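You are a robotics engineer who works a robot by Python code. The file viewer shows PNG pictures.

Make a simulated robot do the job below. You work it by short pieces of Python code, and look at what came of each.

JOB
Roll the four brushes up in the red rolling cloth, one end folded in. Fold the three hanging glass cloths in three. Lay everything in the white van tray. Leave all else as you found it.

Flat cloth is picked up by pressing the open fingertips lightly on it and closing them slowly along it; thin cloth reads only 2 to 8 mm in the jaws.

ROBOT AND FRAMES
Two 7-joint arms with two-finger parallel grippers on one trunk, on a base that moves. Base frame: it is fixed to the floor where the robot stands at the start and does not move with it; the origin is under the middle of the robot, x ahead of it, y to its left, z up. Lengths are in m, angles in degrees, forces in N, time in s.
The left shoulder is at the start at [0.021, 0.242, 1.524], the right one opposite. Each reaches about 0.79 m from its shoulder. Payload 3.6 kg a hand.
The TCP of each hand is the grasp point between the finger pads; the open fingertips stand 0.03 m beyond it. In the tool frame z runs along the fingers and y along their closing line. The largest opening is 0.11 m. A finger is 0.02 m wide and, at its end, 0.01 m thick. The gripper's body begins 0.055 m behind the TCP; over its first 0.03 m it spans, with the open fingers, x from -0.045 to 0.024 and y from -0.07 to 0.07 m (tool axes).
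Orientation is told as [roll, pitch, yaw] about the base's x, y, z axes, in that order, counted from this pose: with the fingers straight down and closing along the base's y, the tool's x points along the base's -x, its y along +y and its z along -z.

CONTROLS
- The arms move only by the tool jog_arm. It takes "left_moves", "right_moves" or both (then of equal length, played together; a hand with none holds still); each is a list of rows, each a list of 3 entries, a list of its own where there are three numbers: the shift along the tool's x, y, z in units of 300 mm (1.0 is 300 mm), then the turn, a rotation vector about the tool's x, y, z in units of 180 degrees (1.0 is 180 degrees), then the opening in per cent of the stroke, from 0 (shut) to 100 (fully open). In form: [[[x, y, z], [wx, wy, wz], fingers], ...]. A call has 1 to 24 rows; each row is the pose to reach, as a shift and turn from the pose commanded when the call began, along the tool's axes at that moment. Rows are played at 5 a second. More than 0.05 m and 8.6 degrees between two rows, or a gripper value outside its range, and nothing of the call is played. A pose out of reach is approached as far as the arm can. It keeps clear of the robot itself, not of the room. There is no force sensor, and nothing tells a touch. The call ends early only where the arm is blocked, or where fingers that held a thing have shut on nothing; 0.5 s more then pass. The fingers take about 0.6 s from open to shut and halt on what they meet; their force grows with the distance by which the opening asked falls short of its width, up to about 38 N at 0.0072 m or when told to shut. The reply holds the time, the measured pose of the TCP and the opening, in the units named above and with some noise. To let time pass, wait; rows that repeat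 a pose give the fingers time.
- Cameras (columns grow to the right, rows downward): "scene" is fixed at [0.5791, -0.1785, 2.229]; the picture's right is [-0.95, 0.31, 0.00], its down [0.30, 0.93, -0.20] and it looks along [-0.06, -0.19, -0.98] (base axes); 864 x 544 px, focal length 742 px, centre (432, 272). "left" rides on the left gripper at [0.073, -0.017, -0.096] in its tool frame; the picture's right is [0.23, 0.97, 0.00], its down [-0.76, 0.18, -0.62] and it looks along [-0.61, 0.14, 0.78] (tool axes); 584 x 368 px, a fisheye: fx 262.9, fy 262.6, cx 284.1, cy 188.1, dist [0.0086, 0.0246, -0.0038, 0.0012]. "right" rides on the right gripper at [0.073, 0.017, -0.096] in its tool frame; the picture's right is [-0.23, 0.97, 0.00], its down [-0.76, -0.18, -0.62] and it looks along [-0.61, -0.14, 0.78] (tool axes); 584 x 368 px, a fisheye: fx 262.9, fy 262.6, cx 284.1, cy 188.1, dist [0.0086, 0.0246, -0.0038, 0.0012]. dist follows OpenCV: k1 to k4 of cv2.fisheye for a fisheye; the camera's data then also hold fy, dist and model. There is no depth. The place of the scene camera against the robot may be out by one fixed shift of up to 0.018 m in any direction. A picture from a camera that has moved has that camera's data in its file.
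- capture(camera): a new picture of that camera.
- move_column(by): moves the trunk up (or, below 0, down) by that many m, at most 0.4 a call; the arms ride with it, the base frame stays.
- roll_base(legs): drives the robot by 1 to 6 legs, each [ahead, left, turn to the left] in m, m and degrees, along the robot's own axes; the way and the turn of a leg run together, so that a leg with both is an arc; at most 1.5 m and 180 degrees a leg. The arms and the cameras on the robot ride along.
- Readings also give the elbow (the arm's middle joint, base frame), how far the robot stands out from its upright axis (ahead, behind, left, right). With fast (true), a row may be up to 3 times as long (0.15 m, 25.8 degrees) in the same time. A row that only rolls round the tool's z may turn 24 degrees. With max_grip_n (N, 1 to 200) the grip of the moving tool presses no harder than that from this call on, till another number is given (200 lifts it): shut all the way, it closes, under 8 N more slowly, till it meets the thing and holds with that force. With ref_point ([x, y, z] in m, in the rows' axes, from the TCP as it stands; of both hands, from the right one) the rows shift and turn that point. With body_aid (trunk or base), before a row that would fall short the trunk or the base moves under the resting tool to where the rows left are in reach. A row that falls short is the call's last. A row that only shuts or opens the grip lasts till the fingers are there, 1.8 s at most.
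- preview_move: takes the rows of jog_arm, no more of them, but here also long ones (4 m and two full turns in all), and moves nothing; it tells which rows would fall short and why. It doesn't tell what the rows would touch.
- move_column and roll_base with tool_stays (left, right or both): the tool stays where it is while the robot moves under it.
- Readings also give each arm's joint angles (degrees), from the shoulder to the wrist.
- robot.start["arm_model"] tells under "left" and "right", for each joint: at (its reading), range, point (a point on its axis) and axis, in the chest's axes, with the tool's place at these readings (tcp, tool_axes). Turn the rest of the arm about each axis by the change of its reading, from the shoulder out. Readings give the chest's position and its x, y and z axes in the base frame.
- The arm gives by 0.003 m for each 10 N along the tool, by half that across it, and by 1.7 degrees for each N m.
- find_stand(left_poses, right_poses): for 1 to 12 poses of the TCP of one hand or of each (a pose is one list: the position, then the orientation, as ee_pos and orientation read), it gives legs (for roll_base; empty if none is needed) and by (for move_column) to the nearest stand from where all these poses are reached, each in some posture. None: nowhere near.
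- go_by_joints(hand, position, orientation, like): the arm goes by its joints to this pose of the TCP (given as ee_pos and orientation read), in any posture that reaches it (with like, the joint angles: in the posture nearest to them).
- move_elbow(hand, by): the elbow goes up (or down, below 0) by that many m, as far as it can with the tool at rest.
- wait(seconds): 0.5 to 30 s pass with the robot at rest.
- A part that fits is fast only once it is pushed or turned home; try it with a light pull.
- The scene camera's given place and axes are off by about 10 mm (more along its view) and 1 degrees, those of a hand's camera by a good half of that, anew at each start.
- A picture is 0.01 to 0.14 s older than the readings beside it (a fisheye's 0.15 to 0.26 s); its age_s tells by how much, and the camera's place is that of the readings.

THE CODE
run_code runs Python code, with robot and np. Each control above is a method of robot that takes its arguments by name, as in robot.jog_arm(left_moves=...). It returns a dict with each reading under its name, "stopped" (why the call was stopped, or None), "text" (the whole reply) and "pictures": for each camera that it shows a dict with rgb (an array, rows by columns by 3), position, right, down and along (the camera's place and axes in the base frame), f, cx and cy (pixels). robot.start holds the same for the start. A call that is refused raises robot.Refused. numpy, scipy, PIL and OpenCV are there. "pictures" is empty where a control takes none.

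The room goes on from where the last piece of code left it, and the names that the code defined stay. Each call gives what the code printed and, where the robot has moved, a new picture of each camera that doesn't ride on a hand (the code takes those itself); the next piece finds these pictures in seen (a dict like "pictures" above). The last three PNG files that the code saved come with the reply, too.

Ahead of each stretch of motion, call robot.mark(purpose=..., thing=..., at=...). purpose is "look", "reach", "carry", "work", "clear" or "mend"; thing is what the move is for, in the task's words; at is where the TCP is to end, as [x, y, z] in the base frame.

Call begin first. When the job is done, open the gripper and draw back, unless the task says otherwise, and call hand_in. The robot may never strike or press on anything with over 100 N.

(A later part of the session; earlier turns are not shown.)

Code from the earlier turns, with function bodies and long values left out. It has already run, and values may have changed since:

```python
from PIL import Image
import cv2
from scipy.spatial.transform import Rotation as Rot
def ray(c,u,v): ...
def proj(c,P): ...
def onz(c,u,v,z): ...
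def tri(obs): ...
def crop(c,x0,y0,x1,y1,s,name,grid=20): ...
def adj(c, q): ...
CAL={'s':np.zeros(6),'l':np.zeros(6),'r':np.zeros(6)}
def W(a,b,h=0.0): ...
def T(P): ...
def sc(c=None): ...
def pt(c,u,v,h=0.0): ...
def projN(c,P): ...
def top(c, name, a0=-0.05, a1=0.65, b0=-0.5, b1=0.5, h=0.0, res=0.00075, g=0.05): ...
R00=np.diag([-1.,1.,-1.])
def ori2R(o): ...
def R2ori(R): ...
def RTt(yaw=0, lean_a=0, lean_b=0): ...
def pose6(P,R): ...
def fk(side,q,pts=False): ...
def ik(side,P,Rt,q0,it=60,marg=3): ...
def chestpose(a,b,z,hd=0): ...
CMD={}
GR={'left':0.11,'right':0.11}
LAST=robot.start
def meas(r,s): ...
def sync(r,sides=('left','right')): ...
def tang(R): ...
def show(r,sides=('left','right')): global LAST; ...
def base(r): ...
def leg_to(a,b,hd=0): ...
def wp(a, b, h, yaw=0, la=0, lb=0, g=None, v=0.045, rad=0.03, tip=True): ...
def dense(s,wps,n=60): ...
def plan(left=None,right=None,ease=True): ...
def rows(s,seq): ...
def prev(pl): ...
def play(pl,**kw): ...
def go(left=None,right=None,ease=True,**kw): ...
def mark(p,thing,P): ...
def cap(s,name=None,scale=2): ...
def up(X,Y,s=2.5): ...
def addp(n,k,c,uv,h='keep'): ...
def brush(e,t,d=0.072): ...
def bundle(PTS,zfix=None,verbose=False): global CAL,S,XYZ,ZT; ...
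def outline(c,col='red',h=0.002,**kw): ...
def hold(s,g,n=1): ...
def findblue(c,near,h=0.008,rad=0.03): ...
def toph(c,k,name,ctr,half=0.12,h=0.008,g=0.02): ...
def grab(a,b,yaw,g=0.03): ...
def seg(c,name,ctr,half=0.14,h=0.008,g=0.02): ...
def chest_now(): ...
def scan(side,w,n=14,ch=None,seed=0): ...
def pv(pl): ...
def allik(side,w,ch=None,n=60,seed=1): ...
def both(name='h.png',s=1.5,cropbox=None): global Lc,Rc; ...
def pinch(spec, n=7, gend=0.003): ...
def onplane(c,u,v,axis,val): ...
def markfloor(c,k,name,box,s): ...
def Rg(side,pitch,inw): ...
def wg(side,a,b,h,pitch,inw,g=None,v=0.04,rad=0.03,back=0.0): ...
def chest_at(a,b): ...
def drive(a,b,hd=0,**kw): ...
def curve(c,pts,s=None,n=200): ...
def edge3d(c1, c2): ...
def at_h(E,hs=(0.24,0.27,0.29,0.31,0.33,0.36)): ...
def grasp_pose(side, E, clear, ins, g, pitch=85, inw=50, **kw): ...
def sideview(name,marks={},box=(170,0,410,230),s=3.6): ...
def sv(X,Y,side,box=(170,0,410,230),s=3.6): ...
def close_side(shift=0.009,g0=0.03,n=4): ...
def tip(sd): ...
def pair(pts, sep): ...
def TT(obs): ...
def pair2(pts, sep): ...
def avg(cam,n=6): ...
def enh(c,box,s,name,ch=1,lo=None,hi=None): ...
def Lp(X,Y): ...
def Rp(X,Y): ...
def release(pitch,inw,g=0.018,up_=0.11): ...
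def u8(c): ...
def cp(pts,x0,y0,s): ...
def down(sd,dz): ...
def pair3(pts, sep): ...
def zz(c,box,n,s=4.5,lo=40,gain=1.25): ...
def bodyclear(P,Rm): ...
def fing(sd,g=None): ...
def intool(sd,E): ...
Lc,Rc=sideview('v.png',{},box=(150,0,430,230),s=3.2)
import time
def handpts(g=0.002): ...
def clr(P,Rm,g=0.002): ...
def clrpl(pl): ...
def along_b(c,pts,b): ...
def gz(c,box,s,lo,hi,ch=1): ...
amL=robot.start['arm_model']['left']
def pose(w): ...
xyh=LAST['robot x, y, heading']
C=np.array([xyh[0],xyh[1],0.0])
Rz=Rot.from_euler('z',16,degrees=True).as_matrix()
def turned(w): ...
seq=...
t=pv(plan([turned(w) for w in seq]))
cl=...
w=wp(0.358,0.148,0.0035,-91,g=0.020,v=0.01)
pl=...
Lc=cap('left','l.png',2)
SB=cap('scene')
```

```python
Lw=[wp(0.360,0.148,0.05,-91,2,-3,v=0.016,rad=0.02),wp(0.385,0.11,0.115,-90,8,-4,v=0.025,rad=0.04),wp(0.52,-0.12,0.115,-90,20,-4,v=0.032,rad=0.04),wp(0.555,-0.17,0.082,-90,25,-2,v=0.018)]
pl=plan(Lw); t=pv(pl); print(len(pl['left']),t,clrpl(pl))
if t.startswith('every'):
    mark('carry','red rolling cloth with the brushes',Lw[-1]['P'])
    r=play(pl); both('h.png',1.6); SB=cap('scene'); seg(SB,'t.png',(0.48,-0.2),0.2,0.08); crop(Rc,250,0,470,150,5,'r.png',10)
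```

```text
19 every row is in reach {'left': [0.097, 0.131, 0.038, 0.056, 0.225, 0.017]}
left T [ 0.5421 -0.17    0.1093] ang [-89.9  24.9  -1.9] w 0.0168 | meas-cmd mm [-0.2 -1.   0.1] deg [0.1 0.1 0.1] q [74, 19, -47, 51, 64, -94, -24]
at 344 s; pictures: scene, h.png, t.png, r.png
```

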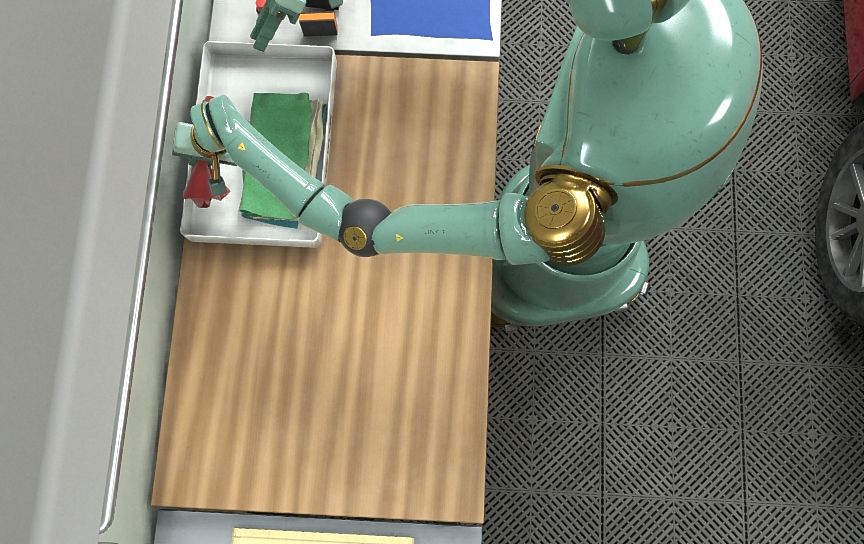

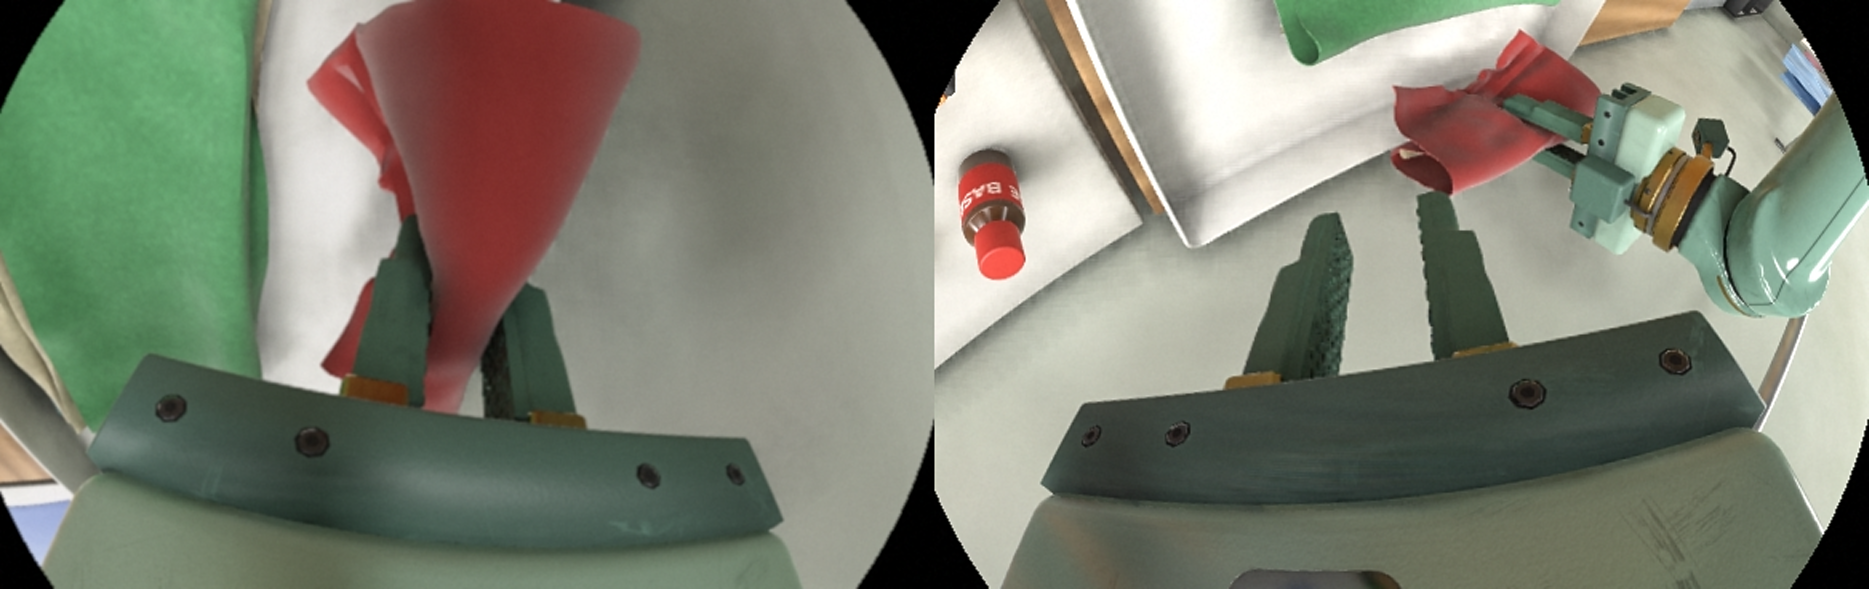

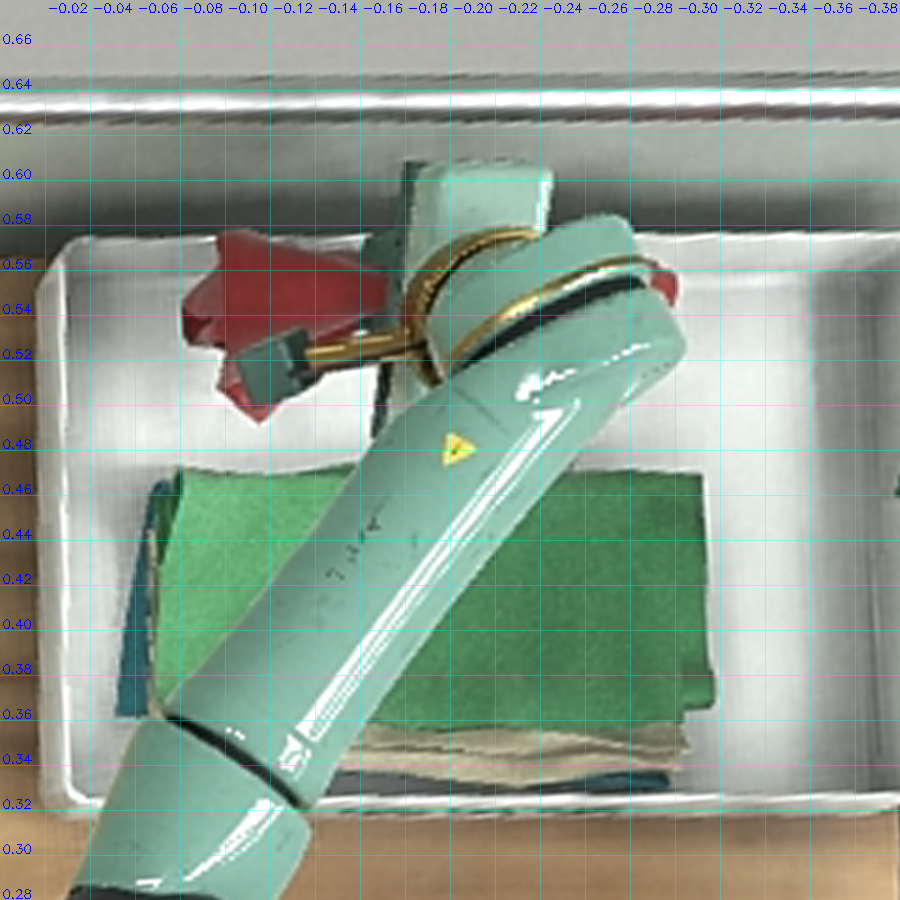

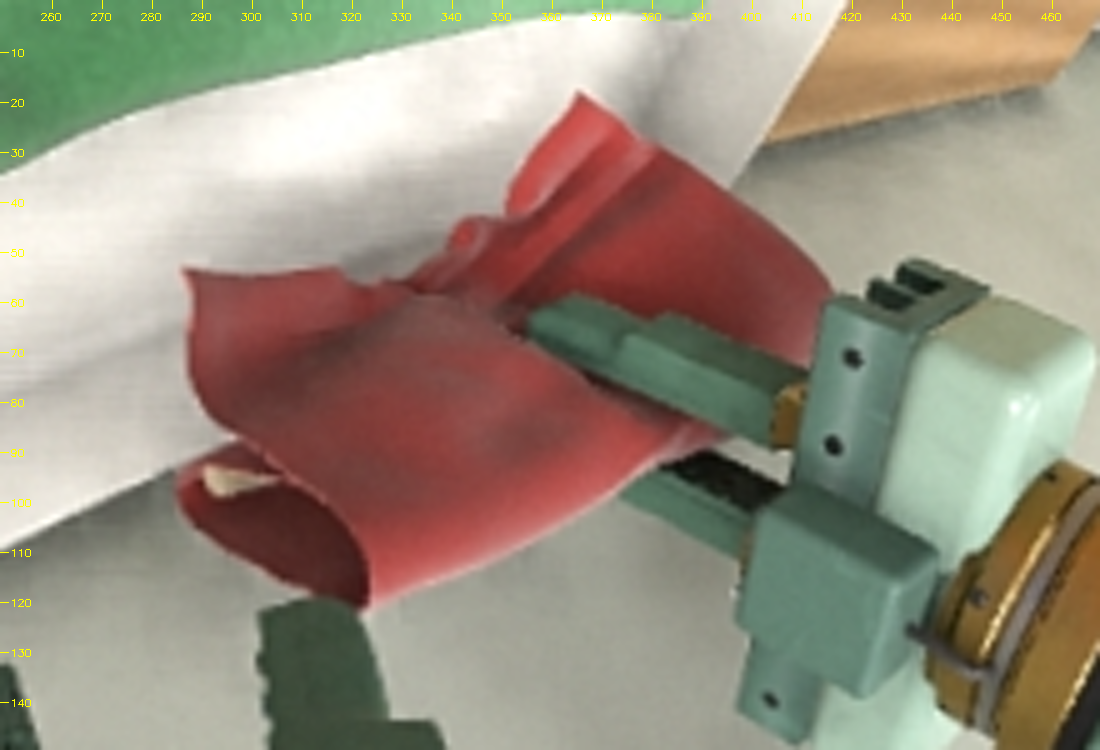

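```python
cl=adj(Lc,CAL['l']); cr=adj(Rc,CAL['r']); Sc=sc(SB)
print('tips',tip('left'))
print('closed-end tail corner',TT([(cl,*up(307,82,1.6)),(cr,*cp([(580,92)],250,0,5)[0])]))
print('open-end tail corner',TT([(cl,*up(322,368,1.6)),(cr,*cp([(184,268)],250,0,5)[0])]))
print('tail mid bump',TT([(cl,*up(381,187,1.6)),(cr,*cp([(465,217)],250,0,5)[0])]))
for b in (-0.275,-0.285): print(b,[np.round(onplane(cr,*cp([p],250,0,5)[0],1,b),3).tolist() for p in [(176,490),(368,607),(240,440),(192,380),(210,478)]])
print('green far right corner',np.round(pt(cr,*up(1310-934.4,64,1.6),0.04),3))
crop(Lc,170,0,420,270,4,'l.png',10)
```

```text
tips [ 0.555 -0.17   0.082]
closed-end tail corner (array([ 0.5039, -0.1279,  0.0386]), [0.0016, 0.0016])
open-end tail corner (array([ 0.5172, -0.2654,  0.0494]), [0.0, 0.0])
tail mid bump (array([ 0.535 , -0.1651,  0.0458]), [0.0012, 0.0012])
-0.275 [[0.562, -0.275, 0.074], [0.536, -0.275, 0.131], [0.532, -0.275, 0.087], [0.53, -0.275, 0.069], [0.549, -0.275, 0.082]]
-0.285 [[0.547, -0.285, 0.083], [0.523, -0.285, 0.137], [0.519, -0.285, 0.095], [0.517, -0.285, 0.078], [0.535, -0.285, 0.091]]
green far right corner [ 0.486 -0.325  0.04 ]
at 344 s; pictures: l.png
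```

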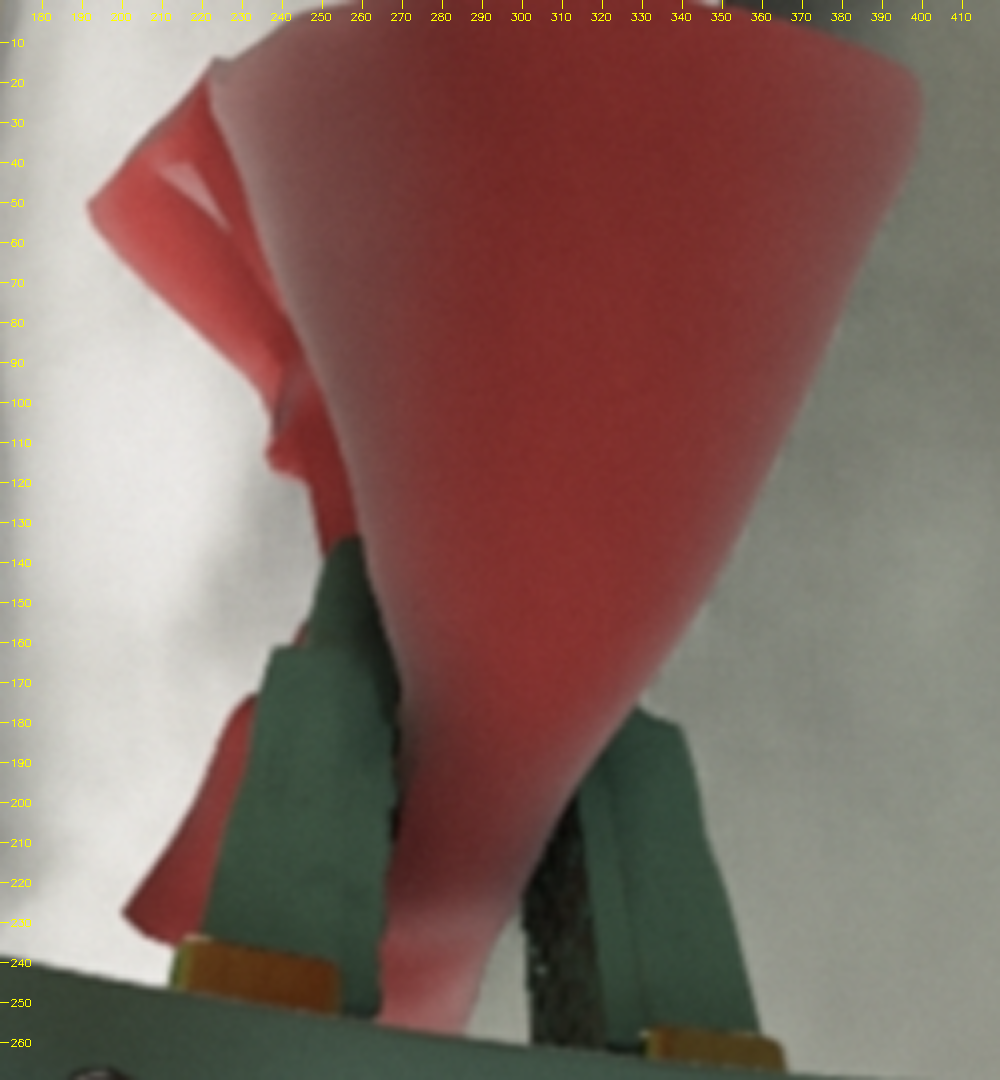

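```python
Lw=[wp(0.567,-0.172,0.058,-90,38,-1,v=0.012,rad=0.008),wp(0.566,-0.172,0.046,-90,40,0,v=0.008,rad=0.005),wp(0.550,-0.172,0.034,-90,40,0,v=0.008,rad=0.01),wp(0.535,-0.172,0.028,-90,40,0,v=0.008)]
pl=plan(Lw); pl['left']=[(q[0],q[1],0.0) for q in pl['left']]; t=pv(pl); print(len(pl['left']),t,np.min([clr(q[0],q[1],0.017) for q in pl['left']],0))
if t.startswith('every'):
    mark('carry','red rolling cloth with the brushes: into the van tray',Lw[-1]['P'])
    r=play(pl); both('h.png',1.6); SB=cap('scene'); seg(SB,'t.png',(0.48,-0.2),0.2,0.03); crop(Rc,220,0,440,130,5,'r.png',10)
```

```text
10 every row is in reach [0.14  0.066 0.007 0.057 0.198 0.019]
left T [ 0.516  -0.1718  0.0509] ang [-90.1  40.    0. ] w 0.0168 | meas-cmd mm [ 0.2  0.2 -0.1] deg [ 0.1 -0.  -0.1] q [61, 25, -52, 70, 44, -81, -13]
at 350 s; pictures: scene, h.png, t.png, r.png
```

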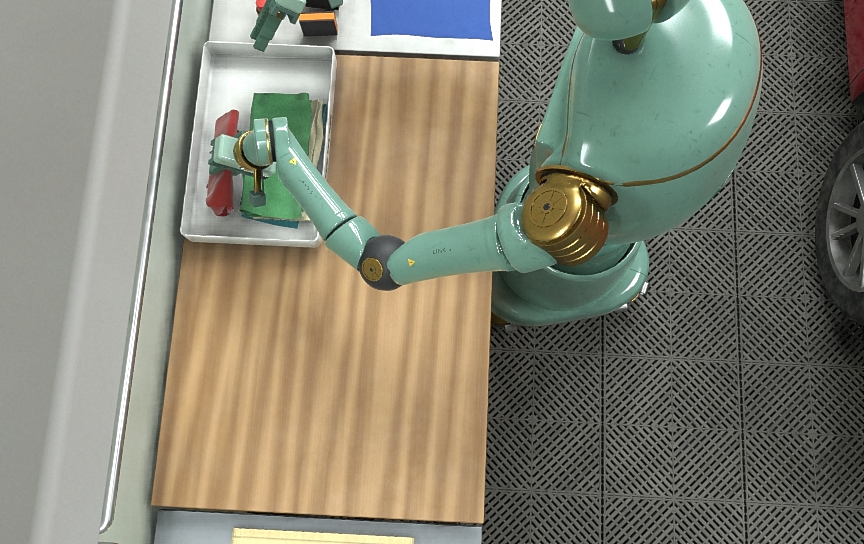

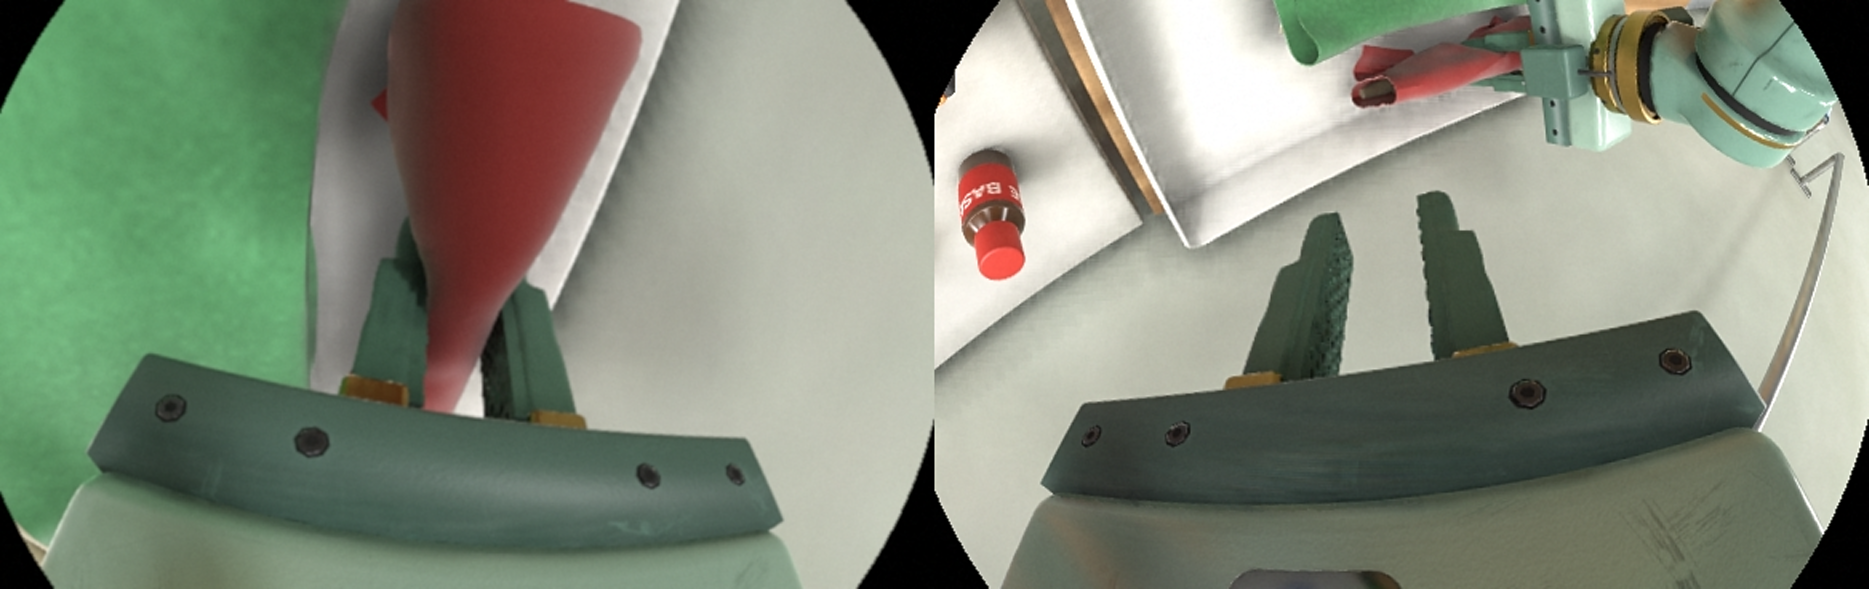

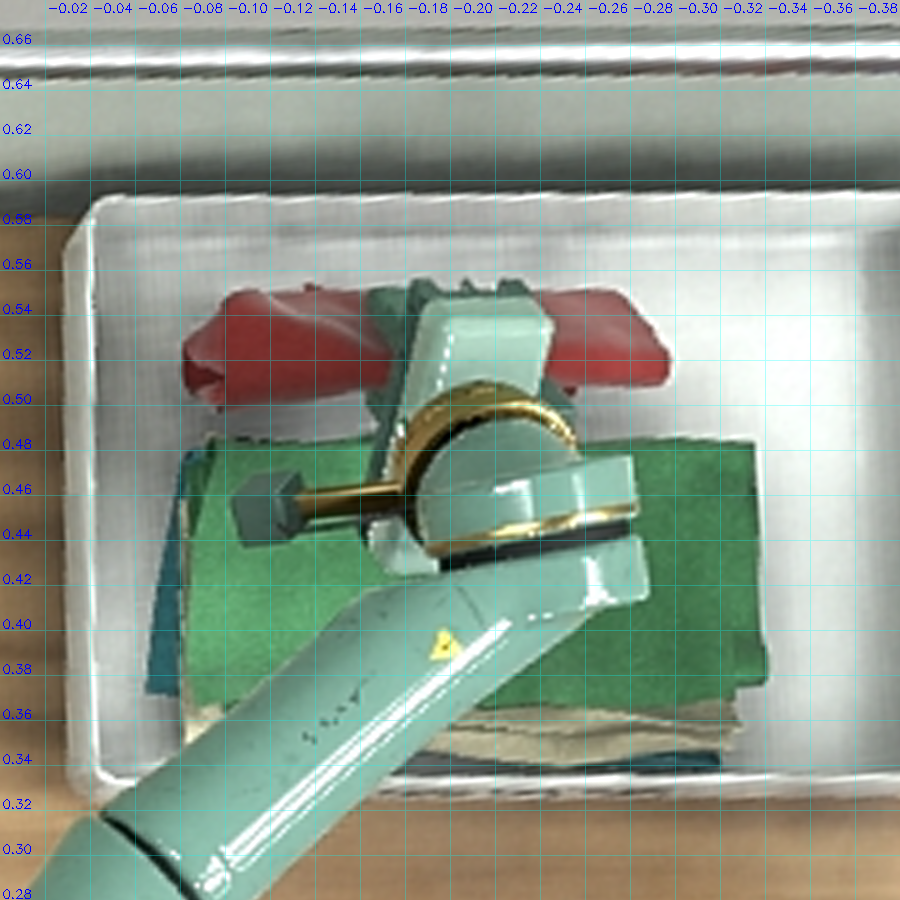

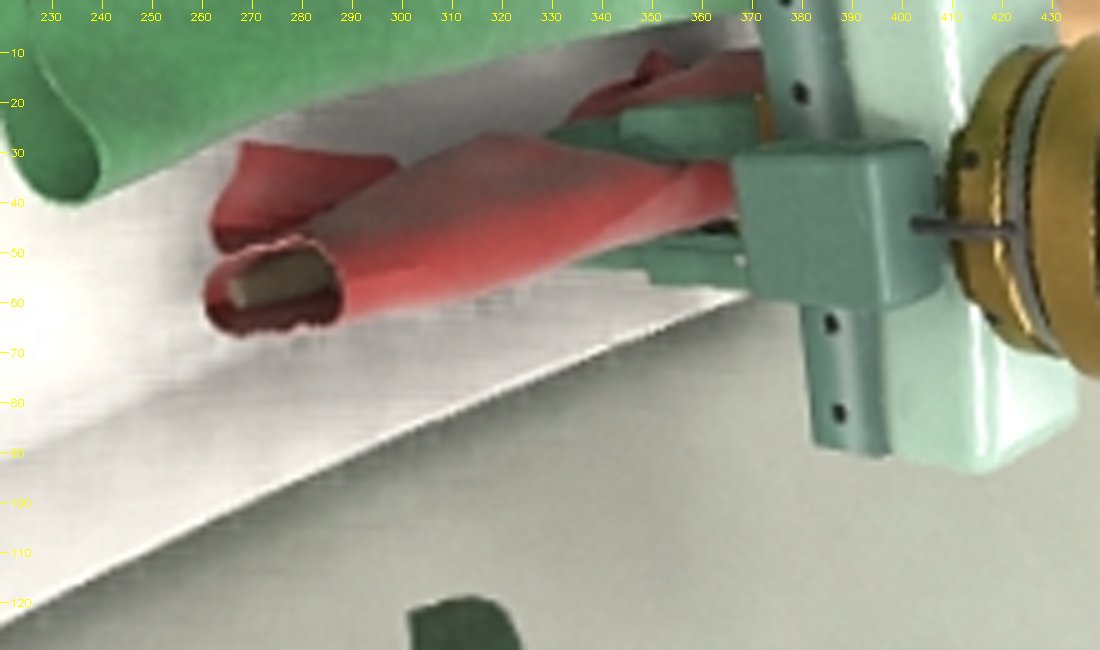

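```python
GR['left']=0.017
w1=wp(0.546,-0.172,0.030,-90,40,0,g=0.045,v=0.01,rad=0); w1['gv']=0.008
pl=plan([w1],ease=False); pl['left'].append(pl['left'][-1]); print([round(q[2],3) for q in pl['left']],clrpl(pl))
mark('clear','red rolling cloth with the brushes',w1['P'])
r=play(pl,max_grip_n=200); both('h.png',1.6); SB=cap('scene'); seg(SB,'t.png',(0.48,-0.2),0.2,0.02); crop(Rc,220,0,440,130,5,'r.png',10)
```

```text
[0.024, 0.031, 0.038, 0.045, 0.045] {'left': [0.187, 0.069, 0.013, 0.058, 0.198, 0.029]}
left T [ 0.5271 -0.1717  0.0529] ang [-90.1  39.8  -0.1] w 0.0451 | meas-cmd mm [ 0.4  0.3 -0.1] deg [ 0.   0.2 -0.1] q [63, 24, -52, 66, 44, -79, -15]
at 352 s; pictures: scene, h.png, t.png, r.png
```

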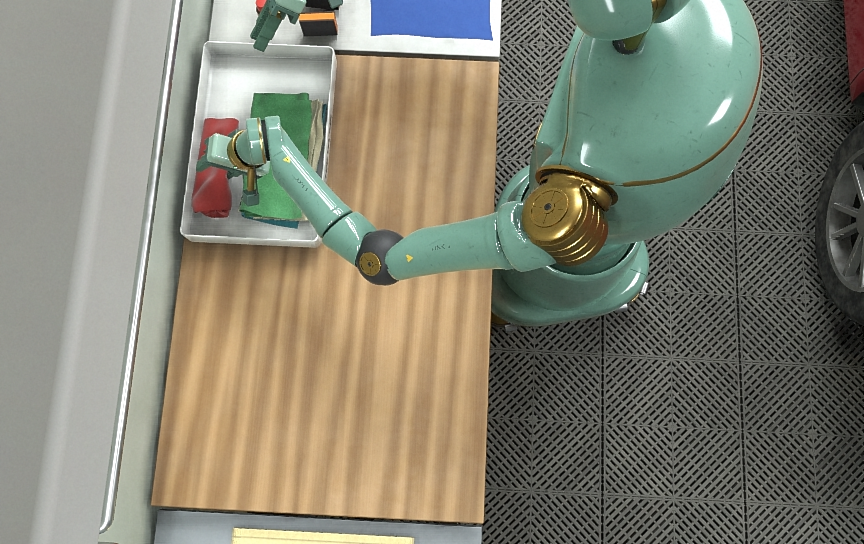

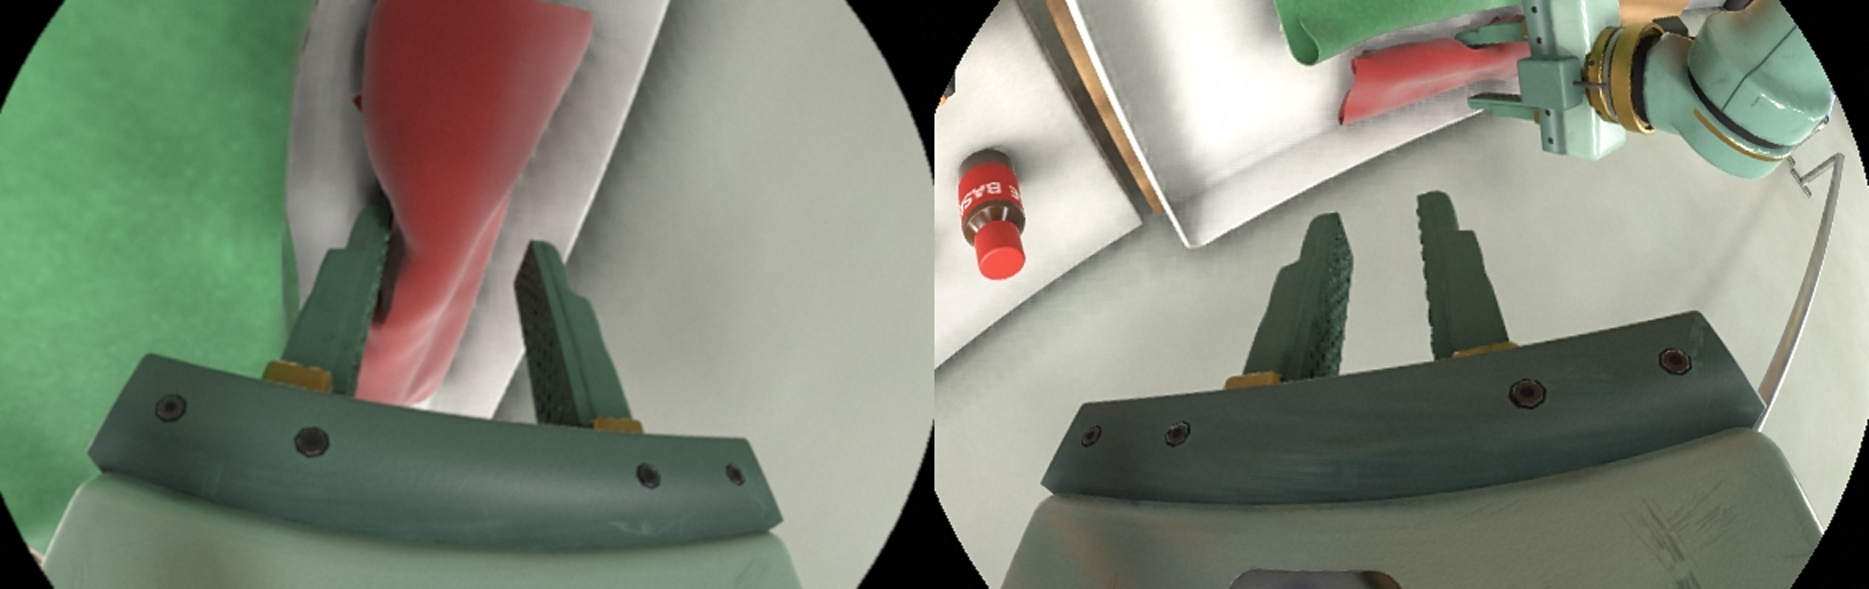

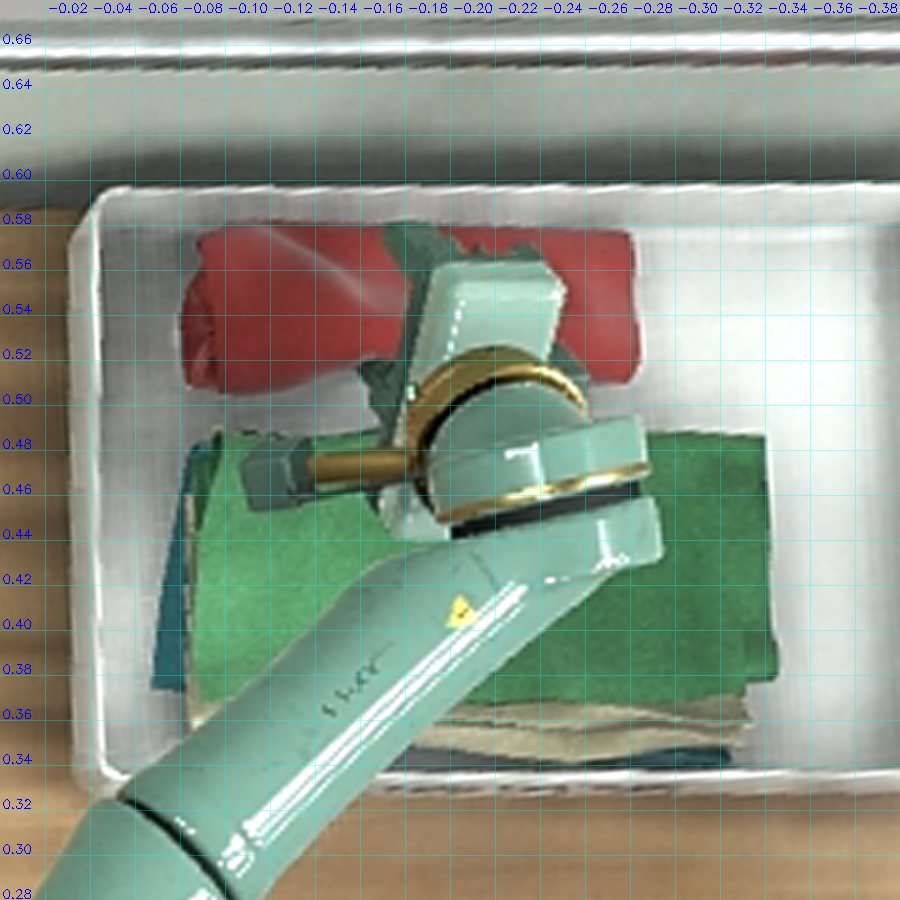

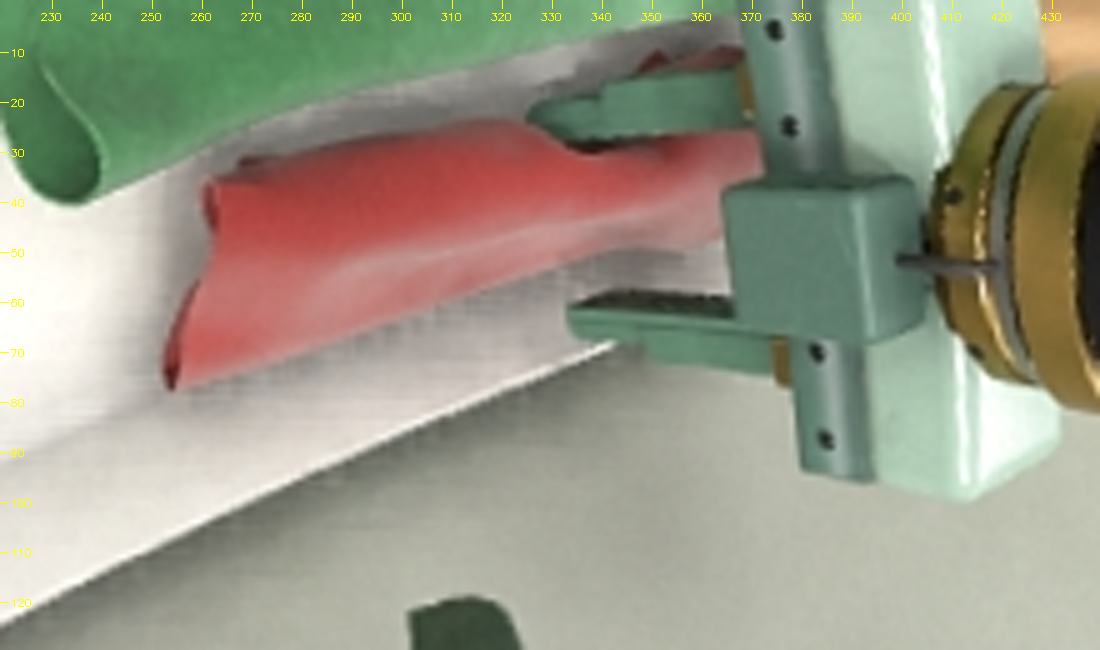

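```python
tr=tip('right')
Lw=[wp(0.530,-0.172,0.047,-90,40,0,g=0.046,v=0.01,rad=0.008),wp(0.495,-0.165,0.10,-90,38,0,g=0.05,v=0.025,rad=0.03),wp(0.25,0.04,0.21,-80,20,-5,g=0.10,v=0.045)]
Rw=[wg('right',tr[0]-0.006,tr[1]-0.002,tr[2]+0.006,39,36,g=0.027,v=0.01,rad=0.004),wg('right',tr[0]-0.04,tr[1]-0.012,tr[2]+0.03,38,34,g=0.04,v=0.025,rad=0.02),wg('right',0.18,-0.47,0.23,25,15,g=0.10,v=0.045)]
pl=plan(Lw,Rw); t=pv(pl); print(len(pl['left']),t,clrpl(pl))
if t.startswith('every'):
    mark('clear','red rolling cloth with the brushes',Lw[-1]['P'])
    r=play(pl); time.sleep(2); Sa=avg('scene',8); seg(u8(Sa),'t.png',(0.46,-0.23),0.22,0.025); both('h.png',1.6)
```

```text
14 every row is in reach {'left': [0.123, 0.07, 0.016, 0.061, 0.199, 0.032], 'right': [0.113, 0.13, 0.156, 0.329, 0.101, 0.13]}
left T [0.2391 0.0421 0.238 ] ang [-80.2  20.1  -4.9] w 0.1004 | meas-cmd mm [-0.6 -0.4 -0.1] deg [ 0.2 -0.1 -0.2] q [43, 102, -26, 139, 114, -88, 8]
right T [ 0.1678 -0.4788  0.2557] ang [ 7.  24.2 16.7] w 0.0998 | meas-cmd mm [ 0.  -1.  -0.6] deg [ 0.2 -0.1  0.1] q [102, 54, -80, 127, 111, -86, 80]
at 356 s; pictures: scene, t.png, h.png
```

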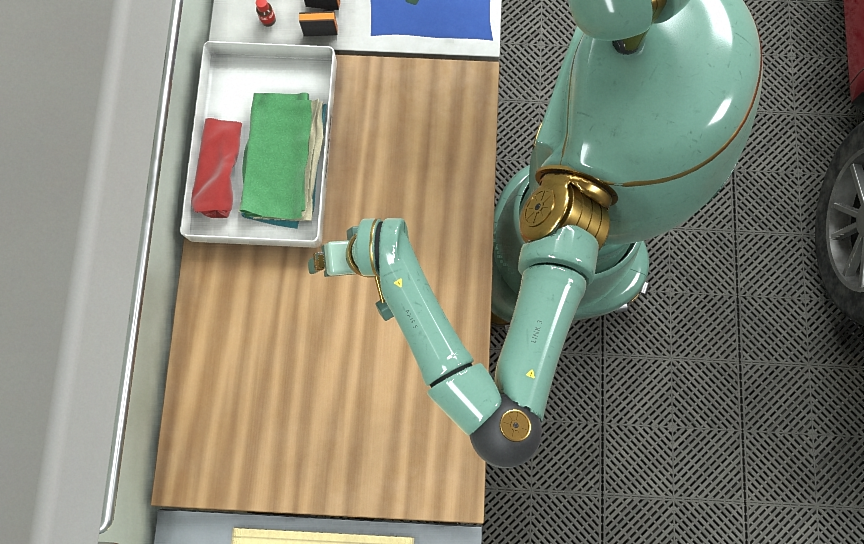

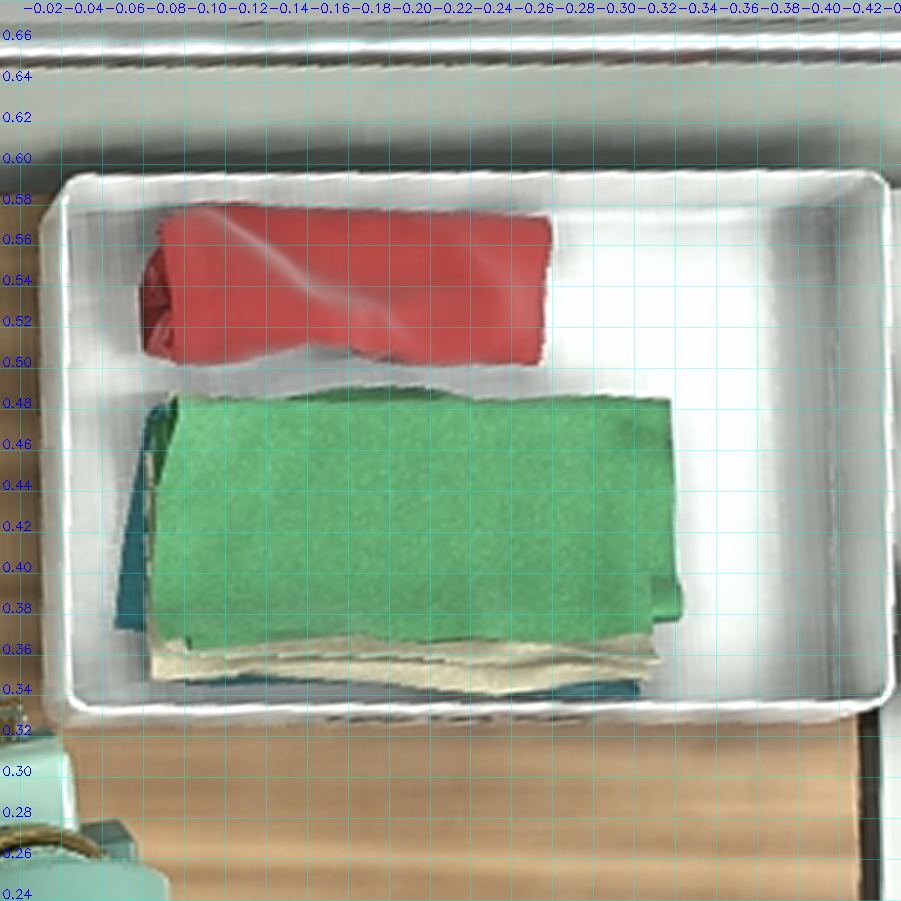

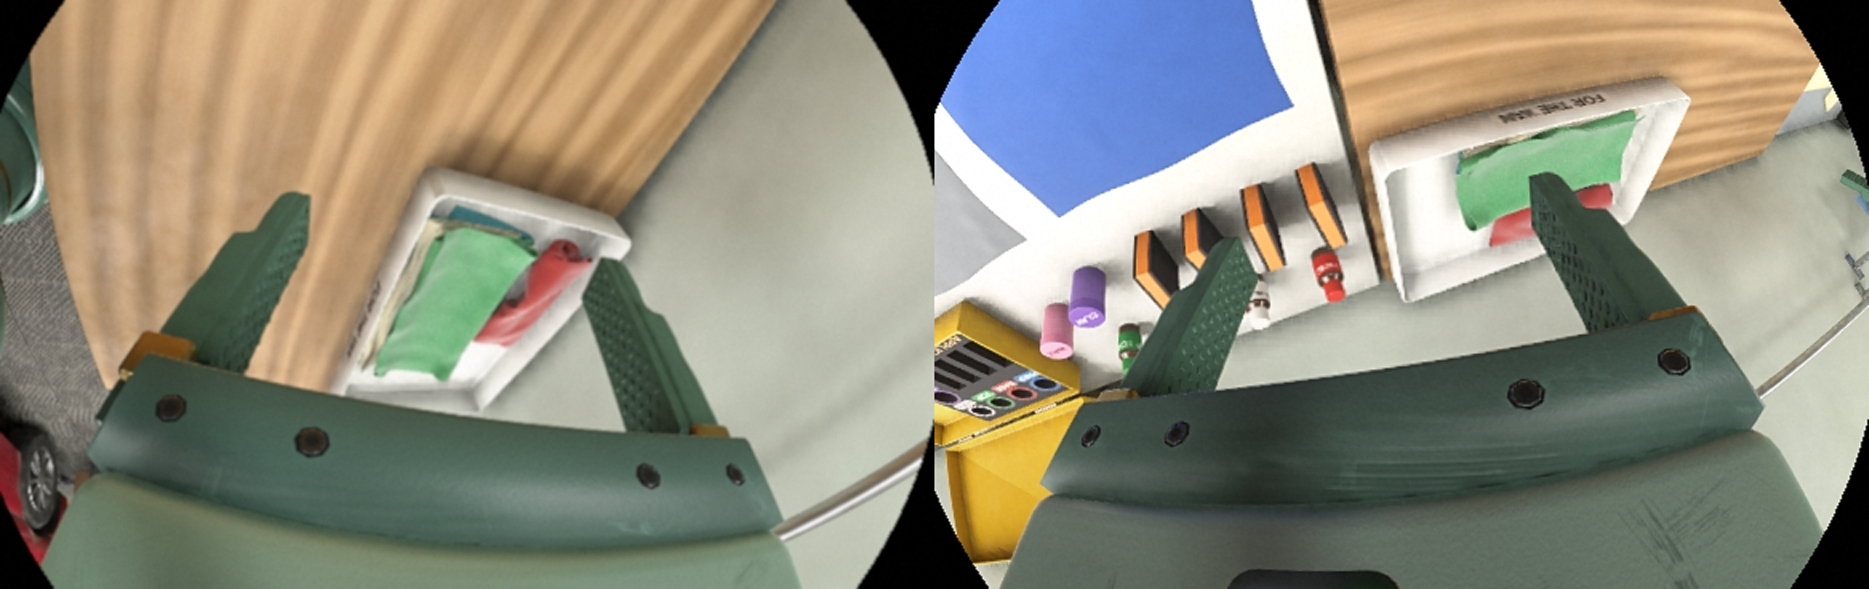

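```python
S0r=robot.start['pictures']['scene']['rgb']; Sn=u8(Sa)['rgb']
Image.fromarray(cv2.resize(np.hstack([S0r[0:280,150:510],Sn[0:280,150:510]]),None,fx=2.5,fy=2.5,interpolation=cv2.INTER_CUBIC)).save('s.png')
La=avg('left',8); Ra=avg('right',8)
zz(La,(205,95,405,265),'l.png',6,0,1.0); zz(Ra,(265,35,485,200),'r.png',6,0,1.0)
```

```text
at 356 s; pictures: s.png, l.png, r.png
```

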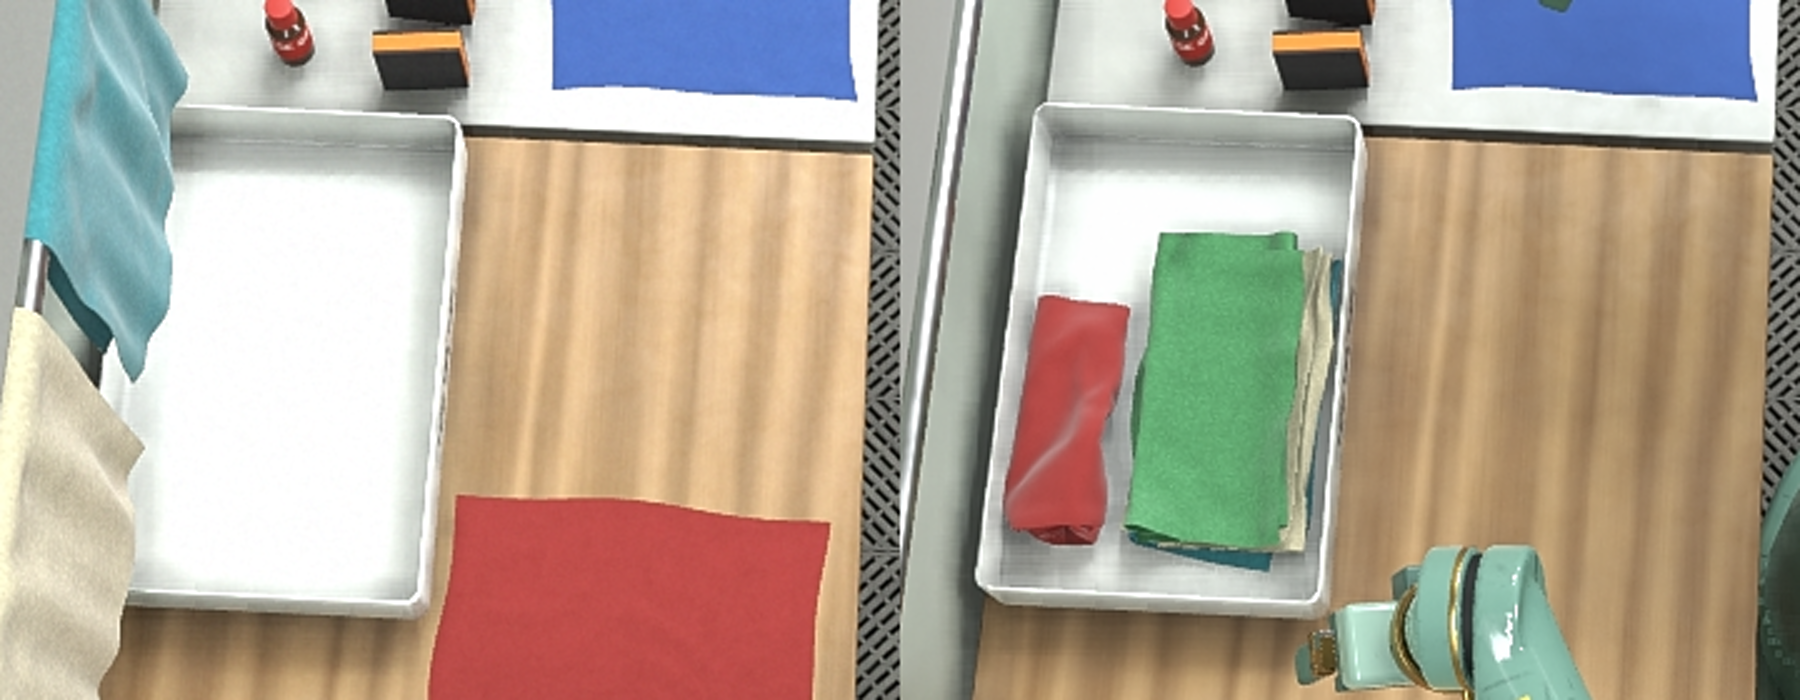

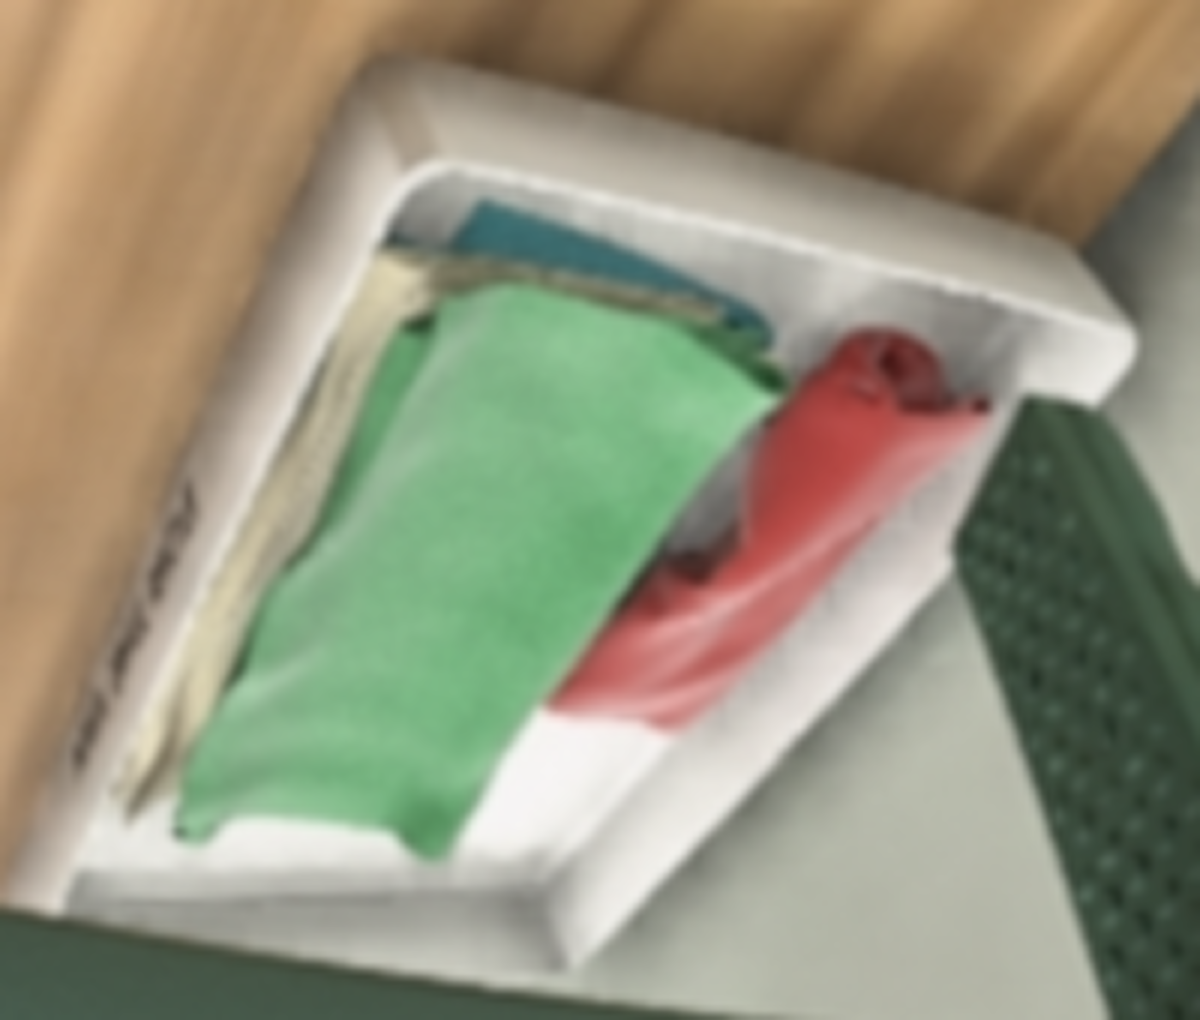

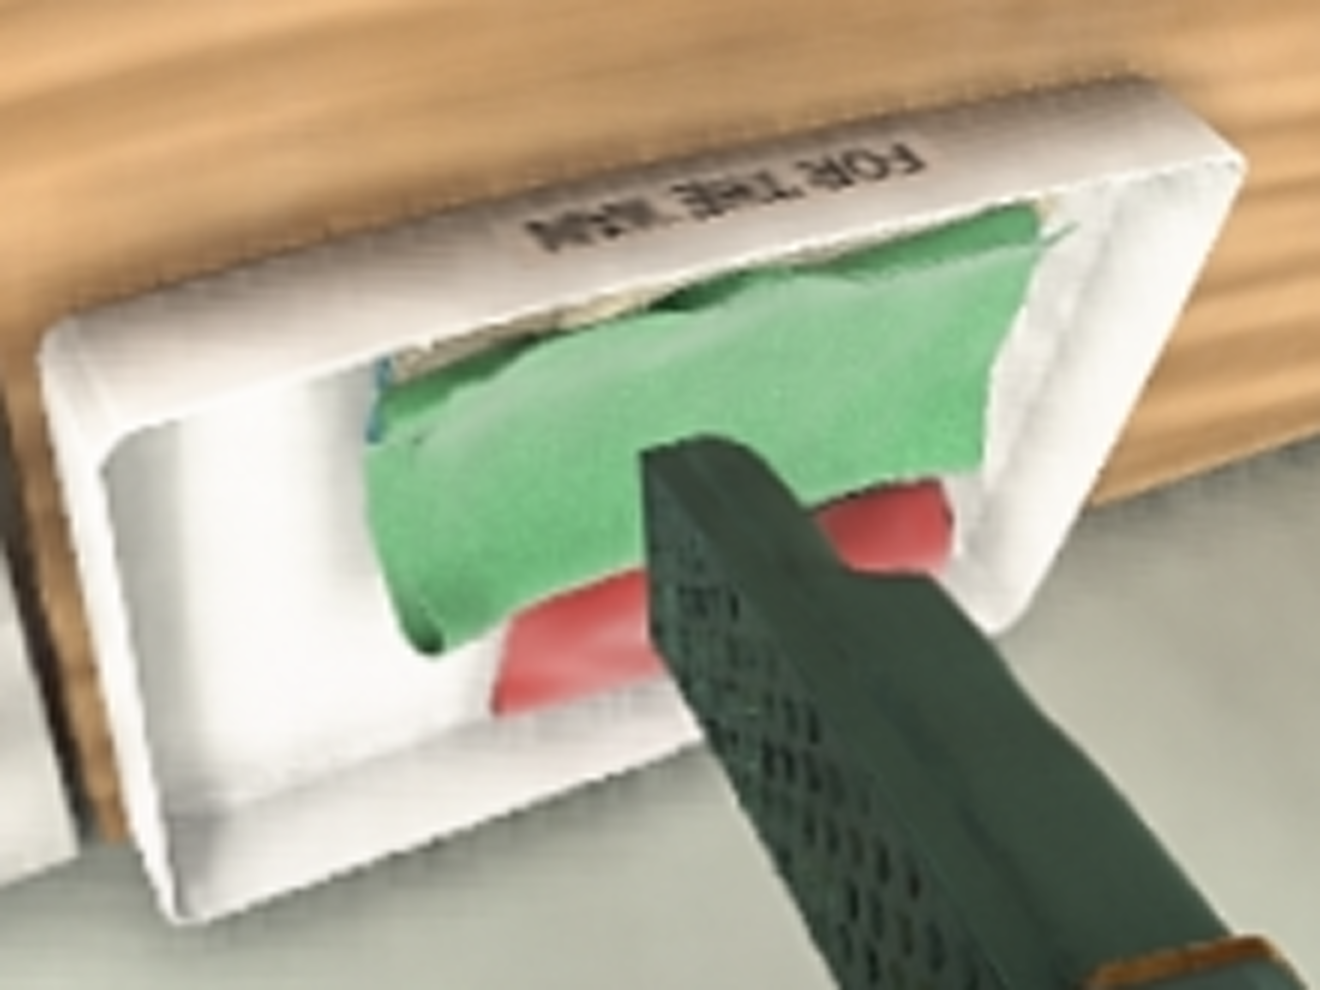

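Request:
hand_in()

```text
Handed in.
```

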